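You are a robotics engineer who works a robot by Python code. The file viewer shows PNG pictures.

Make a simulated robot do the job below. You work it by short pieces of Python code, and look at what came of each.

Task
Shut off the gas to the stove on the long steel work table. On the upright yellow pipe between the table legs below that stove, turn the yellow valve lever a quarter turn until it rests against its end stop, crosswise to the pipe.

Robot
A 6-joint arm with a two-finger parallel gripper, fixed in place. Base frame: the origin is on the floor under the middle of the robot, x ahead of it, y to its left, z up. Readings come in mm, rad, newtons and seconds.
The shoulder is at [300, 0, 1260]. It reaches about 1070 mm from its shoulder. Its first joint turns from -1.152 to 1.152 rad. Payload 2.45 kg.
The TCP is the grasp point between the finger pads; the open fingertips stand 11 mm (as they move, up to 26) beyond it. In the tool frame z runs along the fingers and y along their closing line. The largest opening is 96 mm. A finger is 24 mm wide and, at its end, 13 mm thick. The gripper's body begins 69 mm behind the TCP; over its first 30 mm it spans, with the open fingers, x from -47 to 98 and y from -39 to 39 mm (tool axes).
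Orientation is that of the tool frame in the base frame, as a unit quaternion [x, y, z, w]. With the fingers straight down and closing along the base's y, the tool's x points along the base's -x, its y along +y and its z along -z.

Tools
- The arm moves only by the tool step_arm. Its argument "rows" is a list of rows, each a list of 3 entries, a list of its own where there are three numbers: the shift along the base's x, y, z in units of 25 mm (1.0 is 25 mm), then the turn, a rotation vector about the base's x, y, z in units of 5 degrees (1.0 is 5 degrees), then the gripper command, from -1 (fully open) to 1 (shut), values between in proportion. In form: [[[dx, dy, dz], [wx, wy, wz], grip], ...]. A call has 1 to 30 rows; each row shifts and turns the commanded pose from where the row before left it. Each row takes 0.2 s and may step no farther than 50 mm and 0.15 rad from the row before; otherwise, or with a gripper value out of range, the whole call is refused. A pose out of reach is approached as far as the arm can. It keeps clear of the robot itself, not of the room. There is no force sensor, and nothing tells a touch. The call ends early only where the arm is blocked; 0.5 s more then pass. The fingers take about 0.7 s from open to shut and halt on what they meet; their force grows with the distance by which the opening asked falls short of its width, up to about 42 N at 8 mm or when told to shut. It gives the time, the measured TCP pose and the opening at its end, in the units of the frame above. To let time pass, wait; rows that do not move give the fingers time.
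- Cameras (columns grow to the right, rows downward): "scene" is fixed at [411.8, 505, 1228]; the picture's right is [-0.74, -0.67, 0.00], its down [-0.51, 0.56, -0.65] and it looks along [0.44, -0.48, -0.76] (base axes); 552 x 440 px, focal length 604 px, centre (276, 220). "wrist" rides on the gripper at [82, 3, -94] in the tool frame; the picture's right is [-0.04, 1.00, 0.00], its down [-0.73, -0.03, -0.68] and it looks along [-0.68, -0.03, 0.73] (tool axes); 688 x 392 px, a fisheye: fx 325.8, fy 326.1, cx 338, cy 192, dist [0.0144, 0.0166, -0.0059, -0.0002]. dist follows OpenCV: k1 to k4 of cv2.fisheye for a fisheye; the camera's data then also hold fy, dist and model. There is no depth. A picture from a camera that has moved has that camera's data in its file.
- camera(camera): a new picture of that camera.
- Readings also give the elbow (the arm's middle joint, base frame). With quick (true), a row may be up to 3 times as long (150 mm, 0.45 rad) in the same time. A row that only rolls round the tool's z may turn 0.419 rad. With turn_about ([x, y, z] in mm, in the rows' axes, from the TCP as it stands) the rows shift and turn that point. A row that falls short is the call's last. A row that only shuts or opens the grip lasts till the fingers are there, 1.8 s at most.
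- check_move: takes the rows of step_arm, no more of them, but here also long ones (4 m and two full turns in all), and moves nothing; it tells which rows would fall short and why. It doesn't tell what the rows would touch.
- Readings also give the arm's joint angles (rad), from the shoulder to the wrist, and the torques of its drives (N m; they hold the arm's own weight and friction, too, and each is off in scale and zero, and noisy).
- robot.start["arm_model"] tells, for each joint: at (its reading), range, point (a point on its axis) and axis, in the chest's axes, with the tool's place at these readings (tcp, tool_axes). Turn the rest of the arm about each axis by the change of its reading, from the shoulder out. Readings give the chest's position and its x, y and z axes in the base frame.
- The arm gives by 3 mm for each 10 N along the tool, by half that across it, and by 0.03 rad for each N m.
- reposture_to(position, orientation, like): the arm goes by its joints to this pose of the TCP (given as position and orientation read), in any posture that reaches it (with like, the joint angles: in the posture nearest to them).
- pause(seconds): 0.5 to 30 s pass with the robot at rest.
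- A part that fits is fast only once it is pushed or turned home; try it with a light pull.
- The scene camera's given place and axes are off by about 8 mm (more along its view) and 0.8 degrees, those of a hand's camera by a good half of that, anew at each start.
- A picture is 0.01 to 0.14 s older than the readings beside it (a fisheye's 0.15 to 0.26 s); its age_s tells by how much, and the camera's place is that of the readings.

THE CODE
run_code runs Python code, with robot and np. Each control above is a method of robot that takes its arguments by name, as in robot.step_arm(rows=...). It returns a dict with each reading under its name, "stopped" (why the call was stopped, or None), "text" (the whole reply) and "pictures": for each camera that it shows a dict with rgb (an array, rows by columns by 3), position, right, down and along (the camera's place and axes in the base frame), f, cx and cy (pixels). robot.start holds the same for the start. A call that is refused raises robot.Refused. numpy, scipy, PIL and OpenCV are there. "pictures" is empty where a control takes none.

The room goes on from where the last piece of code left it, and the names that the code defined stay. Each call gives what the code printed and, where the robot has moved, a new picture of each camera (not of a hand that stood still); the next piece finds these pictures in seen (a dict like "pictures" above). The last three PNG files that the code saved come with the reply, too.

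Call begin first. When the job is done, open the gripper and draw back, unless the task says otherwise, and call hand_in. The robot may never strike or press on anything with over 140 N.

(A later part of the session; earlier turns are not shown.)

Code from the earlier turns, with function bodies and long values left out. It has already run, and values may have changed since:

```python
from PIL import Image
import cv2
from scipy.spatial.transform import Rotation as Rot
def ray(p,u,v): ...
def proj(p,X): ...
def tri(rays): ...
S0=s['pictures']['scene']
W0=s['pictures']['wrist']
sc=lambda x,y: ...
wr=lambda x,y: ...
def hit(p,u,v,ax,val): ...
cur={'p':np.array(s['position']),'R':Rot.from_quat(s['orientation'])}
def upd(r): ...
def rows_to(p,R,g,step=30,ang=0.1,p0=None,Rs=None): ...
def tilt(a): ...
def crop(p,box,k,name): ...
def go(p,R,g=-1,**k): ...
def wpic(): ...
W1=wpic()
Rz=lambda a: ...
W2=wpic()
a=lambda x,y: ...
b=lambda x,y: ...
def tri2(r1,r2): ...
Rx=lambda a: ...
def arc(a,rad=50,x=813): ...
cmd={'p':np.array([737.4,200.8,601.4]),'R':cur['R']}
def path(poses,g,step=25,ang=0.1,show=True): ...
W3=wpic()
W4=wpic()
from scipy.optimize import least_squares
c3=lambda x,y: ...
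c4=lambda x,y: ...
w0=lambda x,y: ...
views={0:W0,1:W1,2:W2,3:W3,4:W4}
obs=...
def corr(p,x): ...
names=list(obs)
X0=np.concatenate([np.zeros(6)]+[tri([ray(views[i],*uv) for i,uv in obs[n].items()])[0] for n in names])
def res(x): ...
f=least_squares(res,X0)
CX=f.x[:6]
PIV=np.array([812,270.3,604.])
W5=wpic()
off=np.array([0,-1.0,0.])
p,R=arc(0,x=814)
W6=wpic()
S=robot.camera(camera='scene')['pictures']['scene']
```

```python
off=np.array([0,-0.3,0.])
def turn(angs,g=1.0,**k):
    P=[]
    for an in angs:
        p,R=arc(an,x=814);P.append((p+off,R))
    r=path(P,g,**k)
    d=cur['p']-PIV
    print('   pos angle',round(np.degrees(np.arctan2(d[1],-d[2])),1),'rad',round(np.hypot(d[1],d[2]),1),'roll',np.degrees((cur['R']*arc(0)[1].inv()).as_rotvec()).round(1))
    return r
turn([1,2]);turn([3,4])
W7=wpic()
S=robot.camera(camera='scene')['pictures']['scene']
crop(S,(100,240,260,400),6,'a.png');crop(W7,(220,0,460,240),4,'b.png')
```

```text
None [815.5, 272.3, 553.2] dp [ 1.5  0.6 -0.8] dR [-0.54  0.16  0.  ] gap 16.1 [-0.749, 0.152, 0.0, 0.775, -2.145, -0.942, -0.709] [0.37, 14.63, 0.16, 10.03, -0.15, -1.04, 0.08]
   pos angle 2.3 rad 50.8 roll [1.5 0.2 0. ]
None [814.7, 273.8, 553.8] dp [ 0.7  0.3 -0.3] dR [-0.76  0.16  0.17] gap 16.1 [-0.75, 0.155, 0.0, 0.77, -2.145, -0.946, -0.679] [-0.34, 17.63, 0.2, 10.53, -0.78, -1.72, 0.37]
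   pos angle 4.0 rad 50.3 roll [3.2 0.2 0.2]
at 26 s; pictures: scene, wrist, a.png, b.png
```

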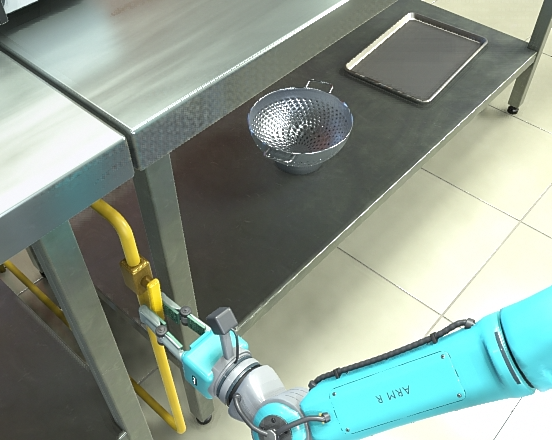

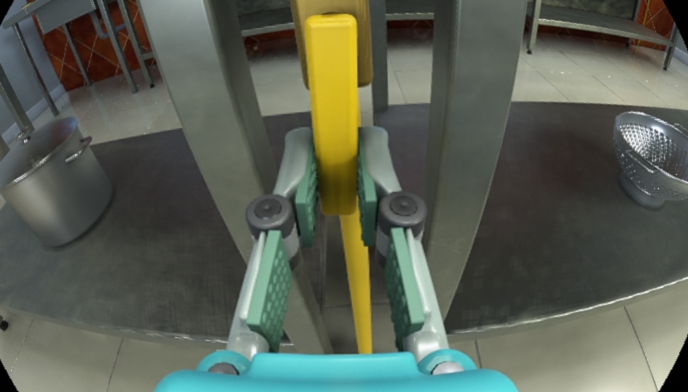

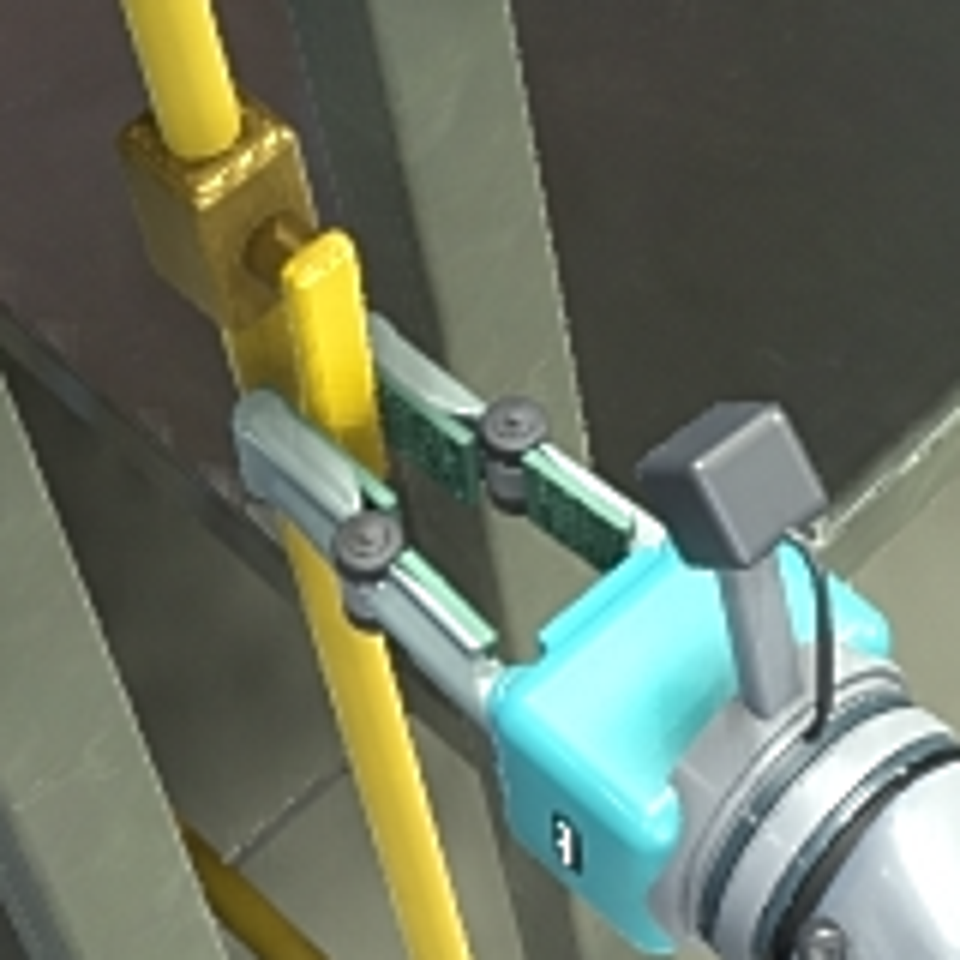

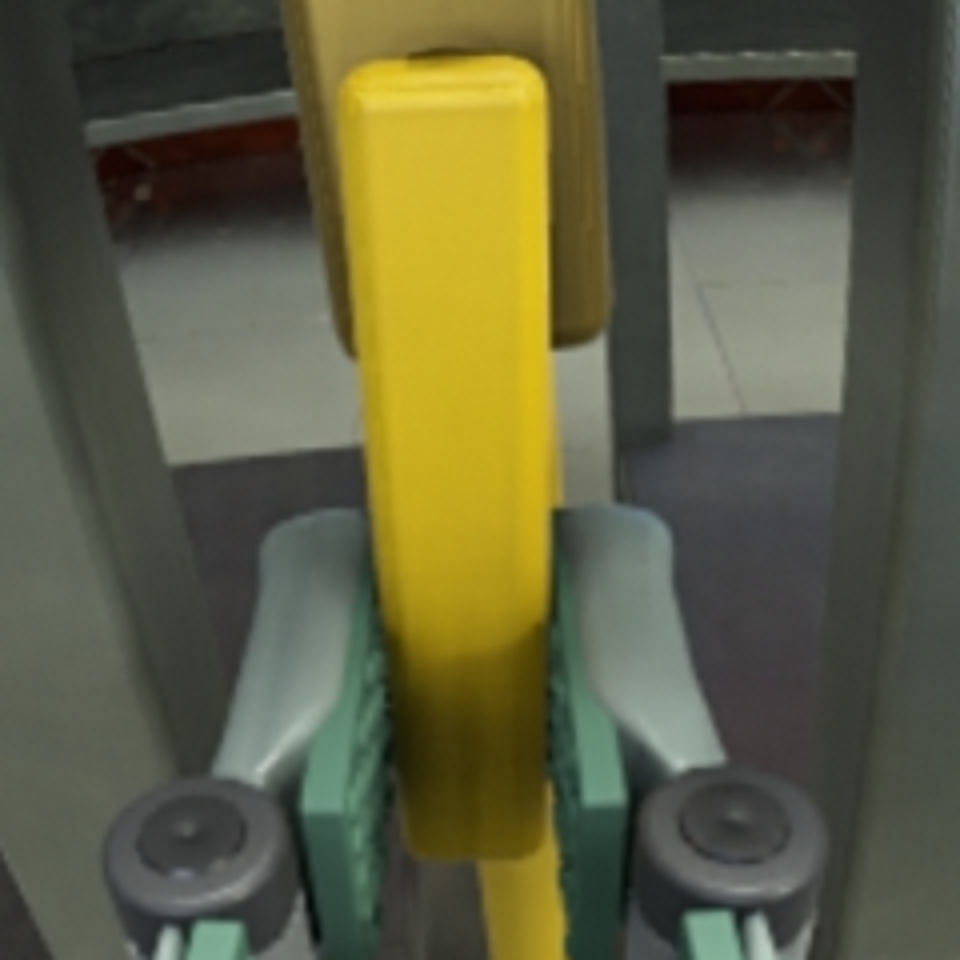

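```python
def lag():
    return np.linalg.norm(cur['p']-cmd['p']), np.degrees((cur['R']*cmd['R'].inv()).magnitude())
for seg in ([6,8,10],[12.5,15,17.5,20],[22.5,25,27.5,30],list(np.arange(32.5,45.1,2.5))):
    r=turn(seg)
    l=lag()
    if r is None or r['stopped'] or l[0]>4 or l[1]>2.5: print('halt',l);break
W8=wpic()
```

```text
None [815.9, 279.6, 555.0] dp [1.9 0.9 0.2] dR [-0.51  0.32  0.11] gap 16.1 [-0.761, 0.162, 0.0, 0.764, -2.133, -0.948, -0.578] [-0.57, 18.68, 0.19, 10.45, -1.19, -1.95, 0.3]
   pos angle 10.7 rad 49.9 roll [9.5 0.3 0.1]
None [814.3, 287.9, 556.8] dp [ 0.3  0.8 -0.2] dR [-0.46  0.29  0.22] gap 16.1 [-0.775, 0.175, 0.0, 0.754, -2.119, -0.956, -0.41] [1.07, 18.17, 0.44, 12.28, -0.88, -1.85, 0.05]
   pos angle 20.4 rad 50.4 roll [19.5  0.3  0.2]
None [815.8, 295.8, 559.9] dp [ 1.8  0.8 -0.8] dR [-0.51  0.27  0.24] gap 16.1 [-0.789, 0.182, 0.0, 0.756, -2.105, -0.96, -0.251] [0.04, 16.44, 0.14, 9.17, -0.64, -1.48, 0.33]
   pos angle 30.0 rad 50.9 roll [29.5  0.3  0.2]
None [815.5, 307.3, 567.0] dp [ 1.5  1.9 -1.6] dR [-0.9   0.07  0.47] gap 16.1 [-0.806, 0.183, 0.0, 0.778, -2.079, -0.962, -0.026] [0.94, 17.56, 0.26, 11.01, -0.3, -1.69, 0.17]
   pos angle 45.0 rad 52.3 roll [44.1  0.2  0.4]
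at 31 s; pictures: scene, wrist
```

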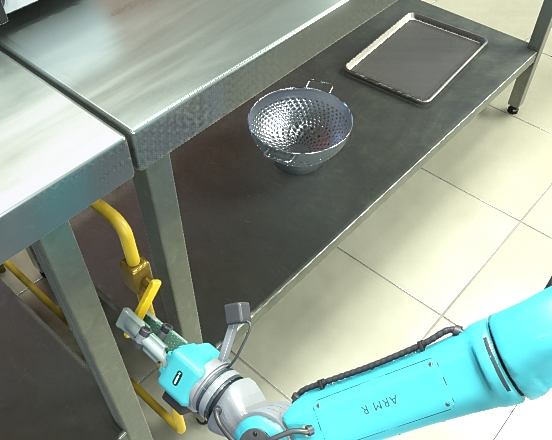

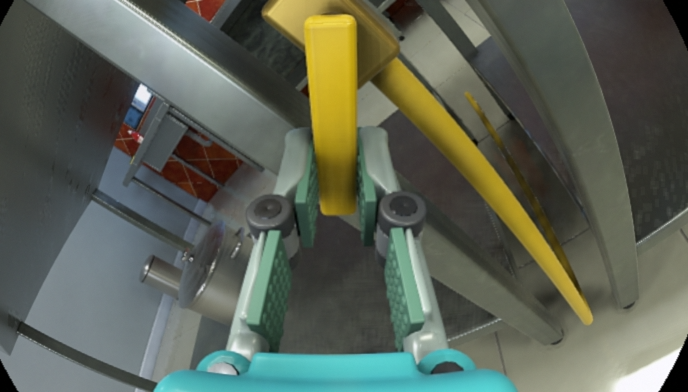

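```python
off=np.array([0.5,0.3,-0.5])
for seg in (np.arange(47.5,60.1,2.5),np.arange(62.5,75.1,2.5),[77.5,80],[82.5,85]):
    r=turn(seg)
    l=lag()
    if r is None or r['stopped'] or l[0]>4 or l[1]>2.5: print('halt',l);break
W9=wpic()
```

```text
None [814.5, 314.6, 578.4] dp [ 0.   0.7 -0.1] dR [-0.74 -0.05  0.25] gap 16.1 [-0.819, 0.178, 0.0, 0.819, -2.049, -0.958, 0.194] [3.52, 16.38, 0.35, 9.35, 0.64, -1.46, 0.26]
   pos angle 60.0 rad 51.2 roll [59.3  0.1  0.3]
None [813.7, 319.4, 591.0] dp [-0.8  0.5  0.4] dR [-0.92 -0.13  0.31] gap 16.1 [-0.827, 0.162, 0.0, 0.878, -2.014, -0.944, 0.401] [0.51, 15.98, 0.33, 10.54, -0.36, -1.17, 0.3]
   pos angle 75.2 rad 50.8 roll [74.1  0.1  0.3]
None [814.4, 321.2, 595.5] dp [-0.1  1.4  0.7] dR [-0.78 -0.19  0.48] gap 16.1 [-0.829, 0.155, 0.0, 0.902, -2.004, -0.937, 0.473] [1.91, 15.96, 0.28, 9.32, 0.0, -2.09, 0.42]
   pos angle 80.5 rad 51.6 roll [79.2  0.2  0.5]
None [814.9, 321.6, 599.4] dp [0.4 1.2 0.3] dR [-0.91  0.07  0.4 ] gap 16.1 [-0.831, 0.147, 0.0, 0.925, -1.99, -0.932, 0.538] [1.75, 13.83, 0.27, 10.26, -0.01, -1.03, 0.18]
   pos angle 84.9 rad 51.5 roll [84.1  0.4  0.3]
at 36 s; pictures: scene, wrist
```

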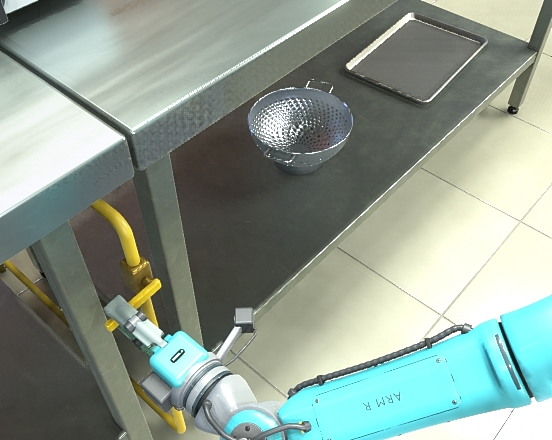

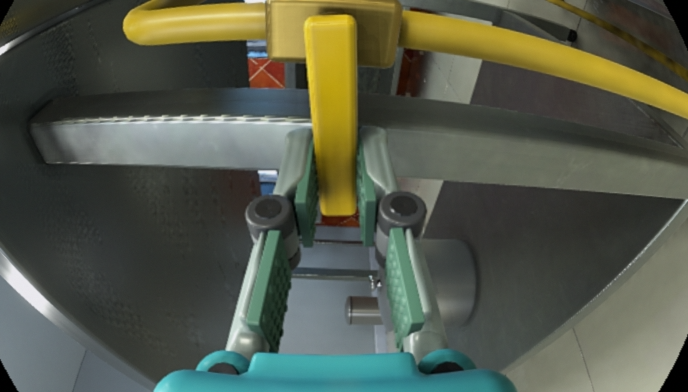

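```python
Ws={}
for an in (87,88.5,90,91.5,93,94.5):
    r=turn([an]); print(an,lag())
    Ws[an]=wpic()
    l=lag()
    if r is None or r['stopped'] or l[0]>4 or l[1]>2.2: print('halt',l);break
```

```text
None [814.7, 321.7, 601.0] dp [0.2 1.2 0.1] dR [-0.95 -0.16  0.41] gap 16.1 [-0.831, 0.145, 0.0, 0.932, -1.99, -0.932, 0.567] [0.76, 13.94, 0.2, 8.77, 0.16, -1.23, 0.35]
   pos angle 86.7 rad 51.5 roll [86.   0.2  0.4]
87 (np.float64(1.1912549447500589), np.float64(1.048869212411335))
None [815.2, 321.8, 601.8] dp [ 0.7  1.2 -0.4] dR [-0.96 -0.05  0.4 ] gap 16.1 [-0.829, 0.141, 0.0, 0.941, -1.984, -0.929, 0.588] [2.62, 13.23, 0.29, 8.61, 0.24, -1.61, 0.4]
   pos angle 87.6 rad 51.5 roll [87.5  0.3  0.4]
88.5 (np.float64(1.4575372766445578), np.float64(1.046241074918772))
None [815.4, 320.8, 604.5] dp [0.9 0.2 1. ] dR [-0.92 -0.23  0.46] gap 16.1 [-0.829, 0.14, 0.0, 0.948, -1.983, -0.925, 0.606] [2.81, 13.39, 0.52, 8.44, 0.47, -1.54, 0.46]
   pos angle 90.6 rad 50.5 roll [89.1  0.2  0.5]
90 (np.float64(1.3601470508735276), np.float64(1.0502195809912223))
None [815.3, 321.6, 604.9] dp [0.8 1.  0.1] dR [-1.44 -0.18  0.4 ] gap 16.1 [-0.829, 0.138, 0.0, 0.951, -1.984, -0.925, 0.627] [2.52, 13.18, 0.25, 9.43, 0.47, -1.67, 0.63]
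   pos angle 91.0 rad 51.3 roll [90.1  0.2  0.4]
91.5 (np.float64(1.2972547404251824), np.float64(1.5072089023658226))
None [815.3, 321.6, 605.0] dp [ 0.8  1.1 -1.1] dR [-2.66 -0.13  0.46] gap 16.1 [-0.829, 0.138, 0.0, 0.955, -1.979, -0.923, 0.625] [2.4, 14.16, 0.31, 10.22, 0.77, -1.73, 1.11]
   pos angle 91.1 rad 51.3 roll [90.3  0.3  0.5]
93 (np.float64(1.740396309818991), np.float64(2.6979111838198864))
halt (np.float64(1.740396309818991), np.float64(2.6979111838198864))
at 41 s; pictures: scene, wrist
```

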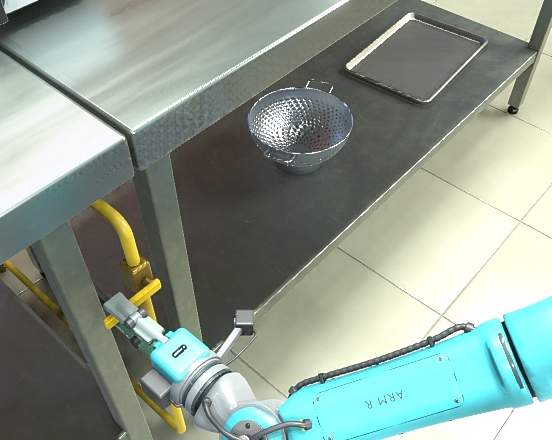

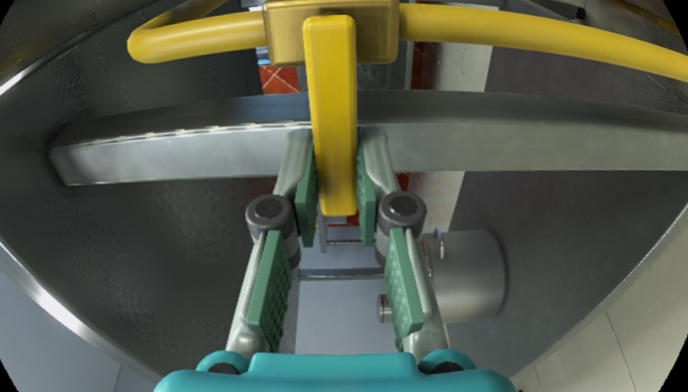

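```python
turn([91.5])
turn([91.5]*2,g=0.5)
turn([91.5]*4,g=0.0)
Wa=wpic()
p=cmd['p'].copy();p[0]=760
path([(p,cmd['R'])],0.0,step=10)
Wb=wpic()
crop(Wa,(200,0,480,240),4,'a.png')
```

```text
None [815.3, 321.5, 604.9] dp [0.8 0.9 0.1] dR [-1.33 -0.18  0.51] gap 15.4 [-0.829, 0.138, 0.0, 0.953, -1.983, -0.925, 0.625] [2.35, 13.91, 0.2, 10.15, 0.01, -1.99, 0.77]
   pos angle 91.0 rad 51.2 roll [90.2  0.3  0.5]
None [813.9, 319.1, 604.1] dp [-0.6 -1.5 -0.7] dR [-0.01 -0.    0.34] gap 23.4 [-0.829, 0.134, 0.0, 0.956, -1.974, -0.925, 0.642] [-0.6, 18.14, 0.12, 11.3, -0.99, -1.0, 0.02]
   pos angle 90.1 rad 48.8 roll [91.5  0.3  0.3]
None [814.3, 319.3, 604.2] dp [-0.2 -1.3 -0.6] dR [-0.01  0.22  0.35] gap 47.5 [-0.829, 0.134, 0.0, 0.956, -1.974, -0.923, 0.641] [0.17, 17.95, 0.1, 11.71, -1.06, -0.95, -0.02]
   pos angle 90.2 rad 49.0 roll [91.5  0.5  0.1]
None [761.3, 321.2, 605.4] dp [1.3 0.6 0.6] dR [-0.01  0.22  0.35] gap 47.5 [-0.93, 0.049, 0.0, 1.065, -1.892, -1.0, 0.578] [0.59, 15.27, 0.59, 11.05, -1.32, -0.93, 0.01]
at 46 s; pictures: scene, wrist, a.png
```

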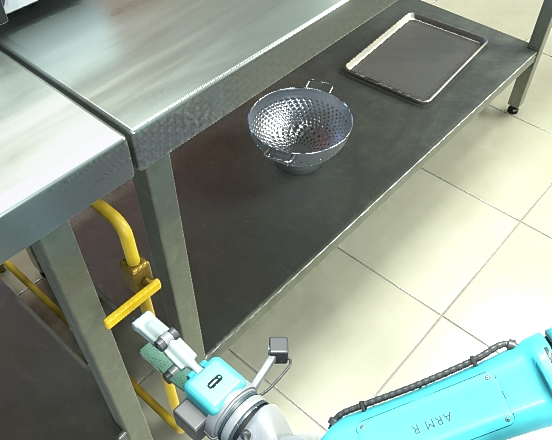

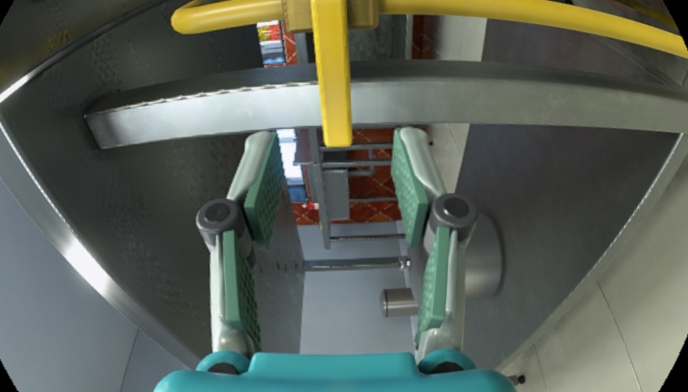

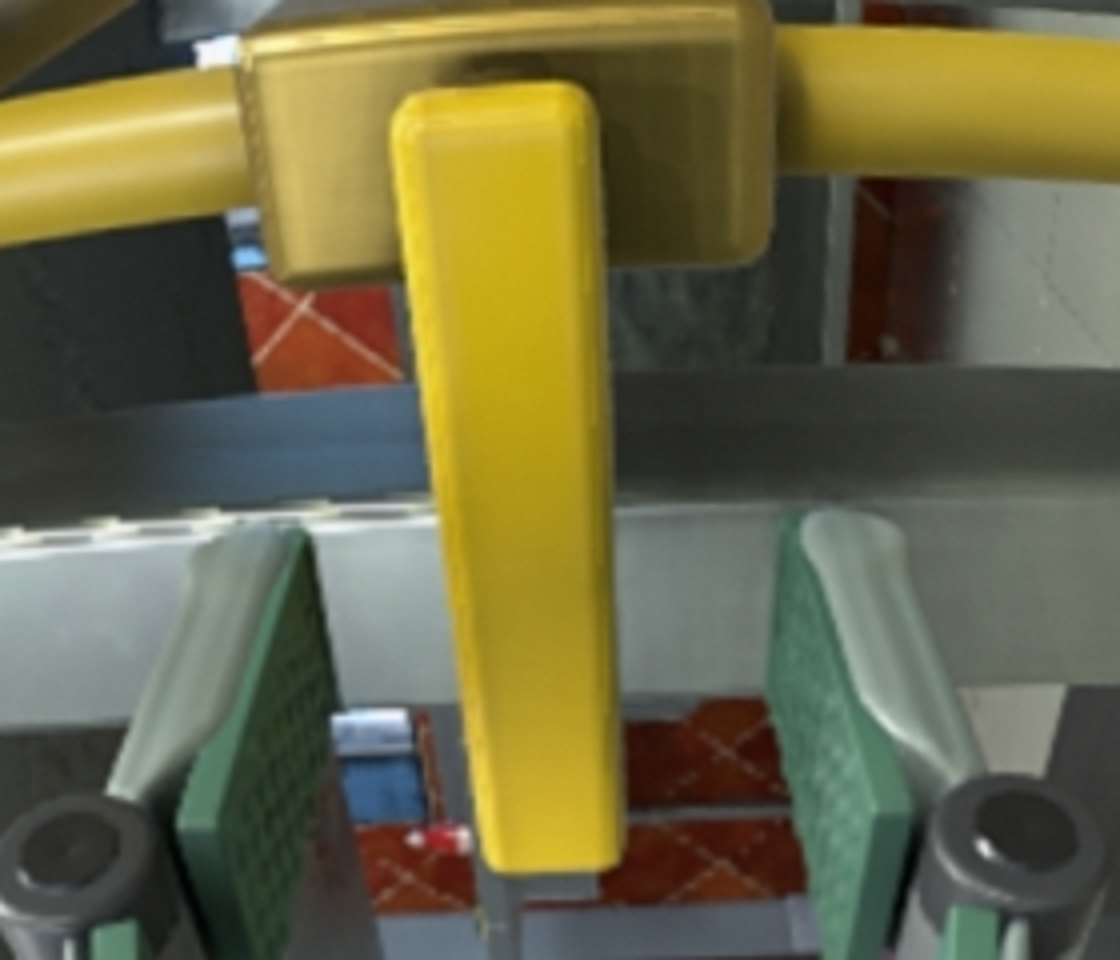

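```python
def lever_angle(W,x=824):
    Wc=corr(W,CX); ys=np.arange(290,338,2.); zs=np.arange(585,625,0.1); out=[]
    im=W['rgb'].astype(np.float32); yel=np.minimum(im[...,0],im[...,1])-im[...,2]
    for y in ys:
        uv=np.array([proj(Wc,[x+2,y,z]) for z in zs],np.float32)
        v=cv2.remap(yel,uv[:,0][None],uv[:,1][None],cv2.INTER_LINEAR)[0]
        m=v>0.5*v.max(); out.append((zs[m].min()+zs[m].max())/2)
    k=np.polyfit(ys,out,1); return round(90+np.degrees(np.arctan(k[0])),2), round(np.polyval(k,270.3),1)
print(lever_angle(Wa),lever_angle(Wb))
path([([715,240,600],arc(90)[1])],0.0,step=15)
path([([715,240,600],arc(90)[1])]*4,-1)
robot.pause(seconds=3)
Wc_=wpic()
S=robot.camera(camera='scene')['pictures']['scene']
crop(S,(70,210,230,370),6,'a.png')
d=np.abs(S['rgb'].astype(int)-S0['rgb'].astype(int)).max(2)
Image.fromarray(np.clip(d*3,0,255).astype(np.uint8)).save('b.png')
```

```text
(np.float64(90.32), np.float64(604.7)) (np.float64(90.05), np.float64(604.1))
None [715.6, 239.7, 598.6] dp [ 0.6 -0.3 -1.4] dR [-0.    0.    0.46] gap 47.5 [-0.887, -0.155, 0.0, 1.26, -1.929, -0.965, 0.578] [0.19, 8.97, 0.15, 11.59, -1.22, -0.96, -0.02]
None [716.4, 239.3, 600.3] dp [ 1.4 -0.7  0.3] dR [-0.11  0.11  0.46] gap 95.9 [-0.888, -0.157, 0.0, 1.265, -1.925, -0.963, 0.574] [-0.08, 8.77, 0.11, 11.86, -1.14, -0.88, -0.05]
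at 53 s; pictures: scene, wrist, a.png, b.png
```

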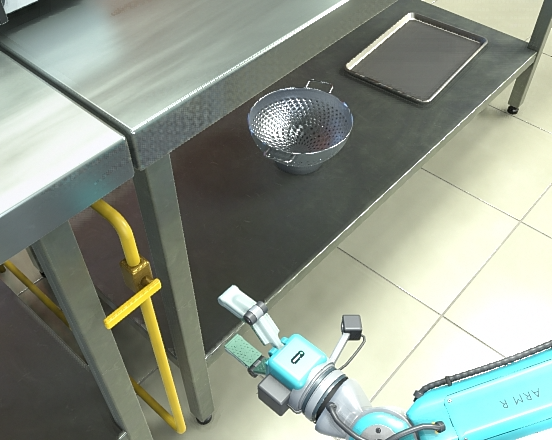

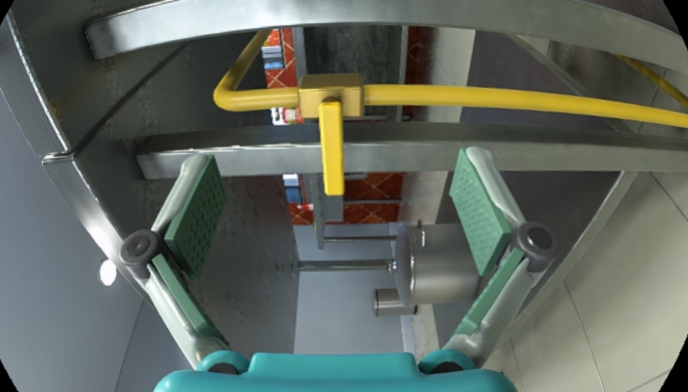

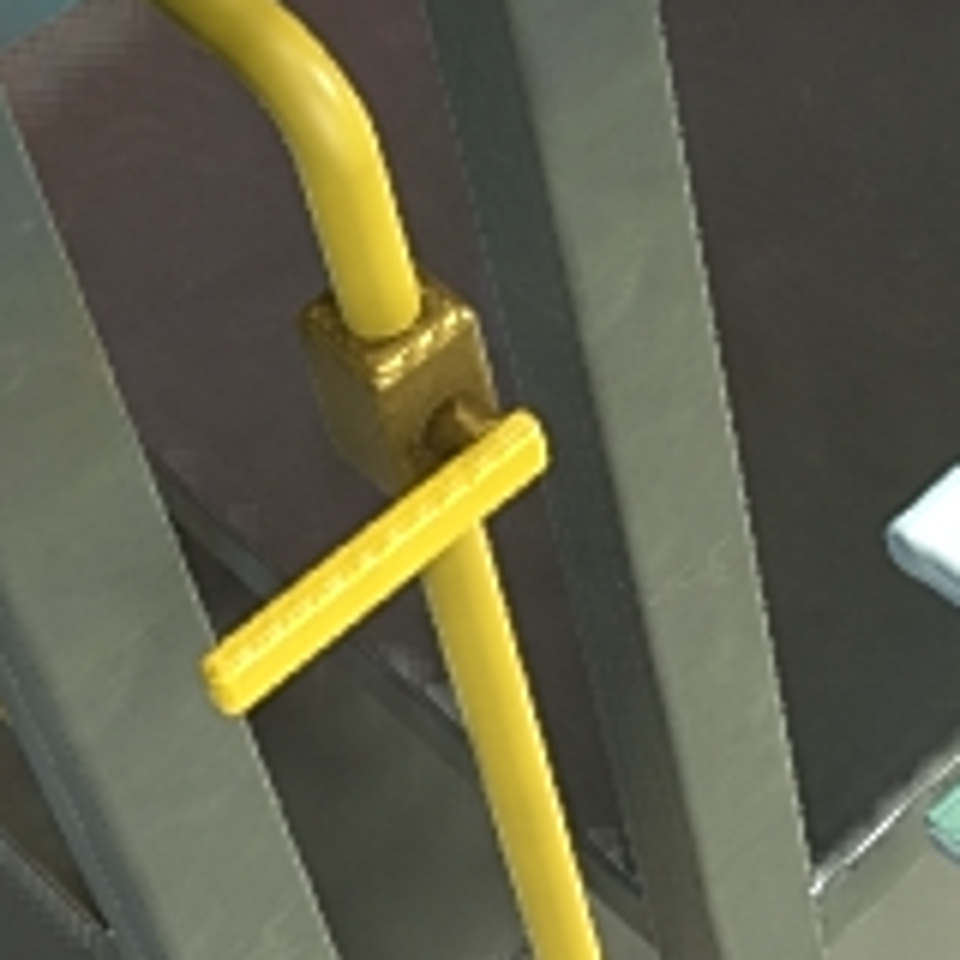

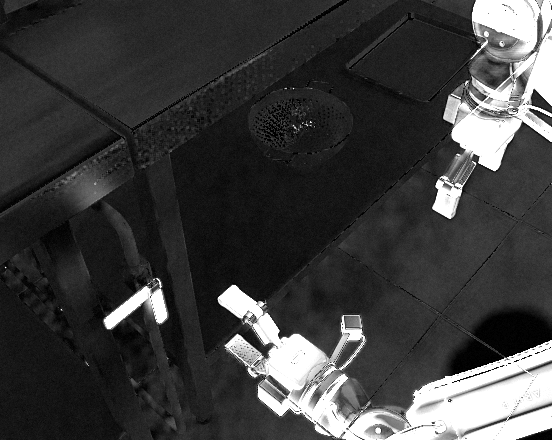

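```python
path([([670,170,630],arc(90)[1])],-1,step=15)
Wd=wpic(); print(lever_angle(Wc_))
```

```text
None [670.3, 170.0, 629.6] dp [ 0.3  0.  -0.4] dR [0.11 0.23 0.57] gap 95.9 [-0.845, -0.367, 0.0, 1.522, -1.918, -0.909, 0.534] [-0.31, 2.57, 0.28, 11.86, -1.23, -0.87, 0.02]
(np.float64(90.23), np.float64(605.4))
at 55 s; pictures: scene, wrist
```

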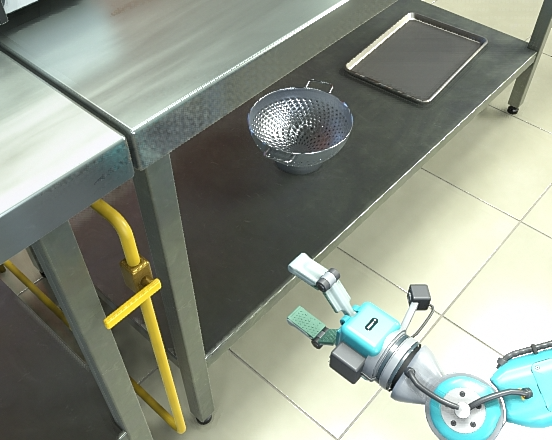

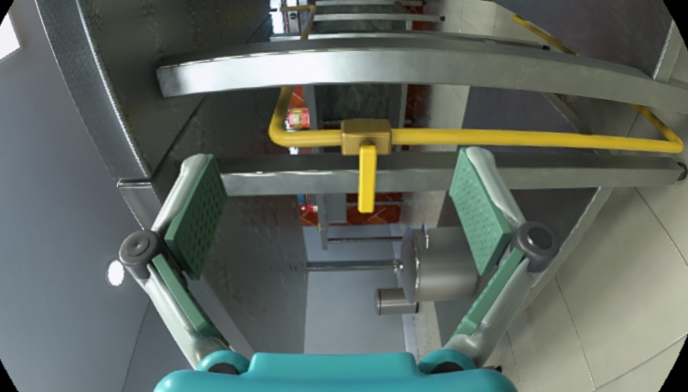

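Request:
hand_in()

```text
Handed in.
```

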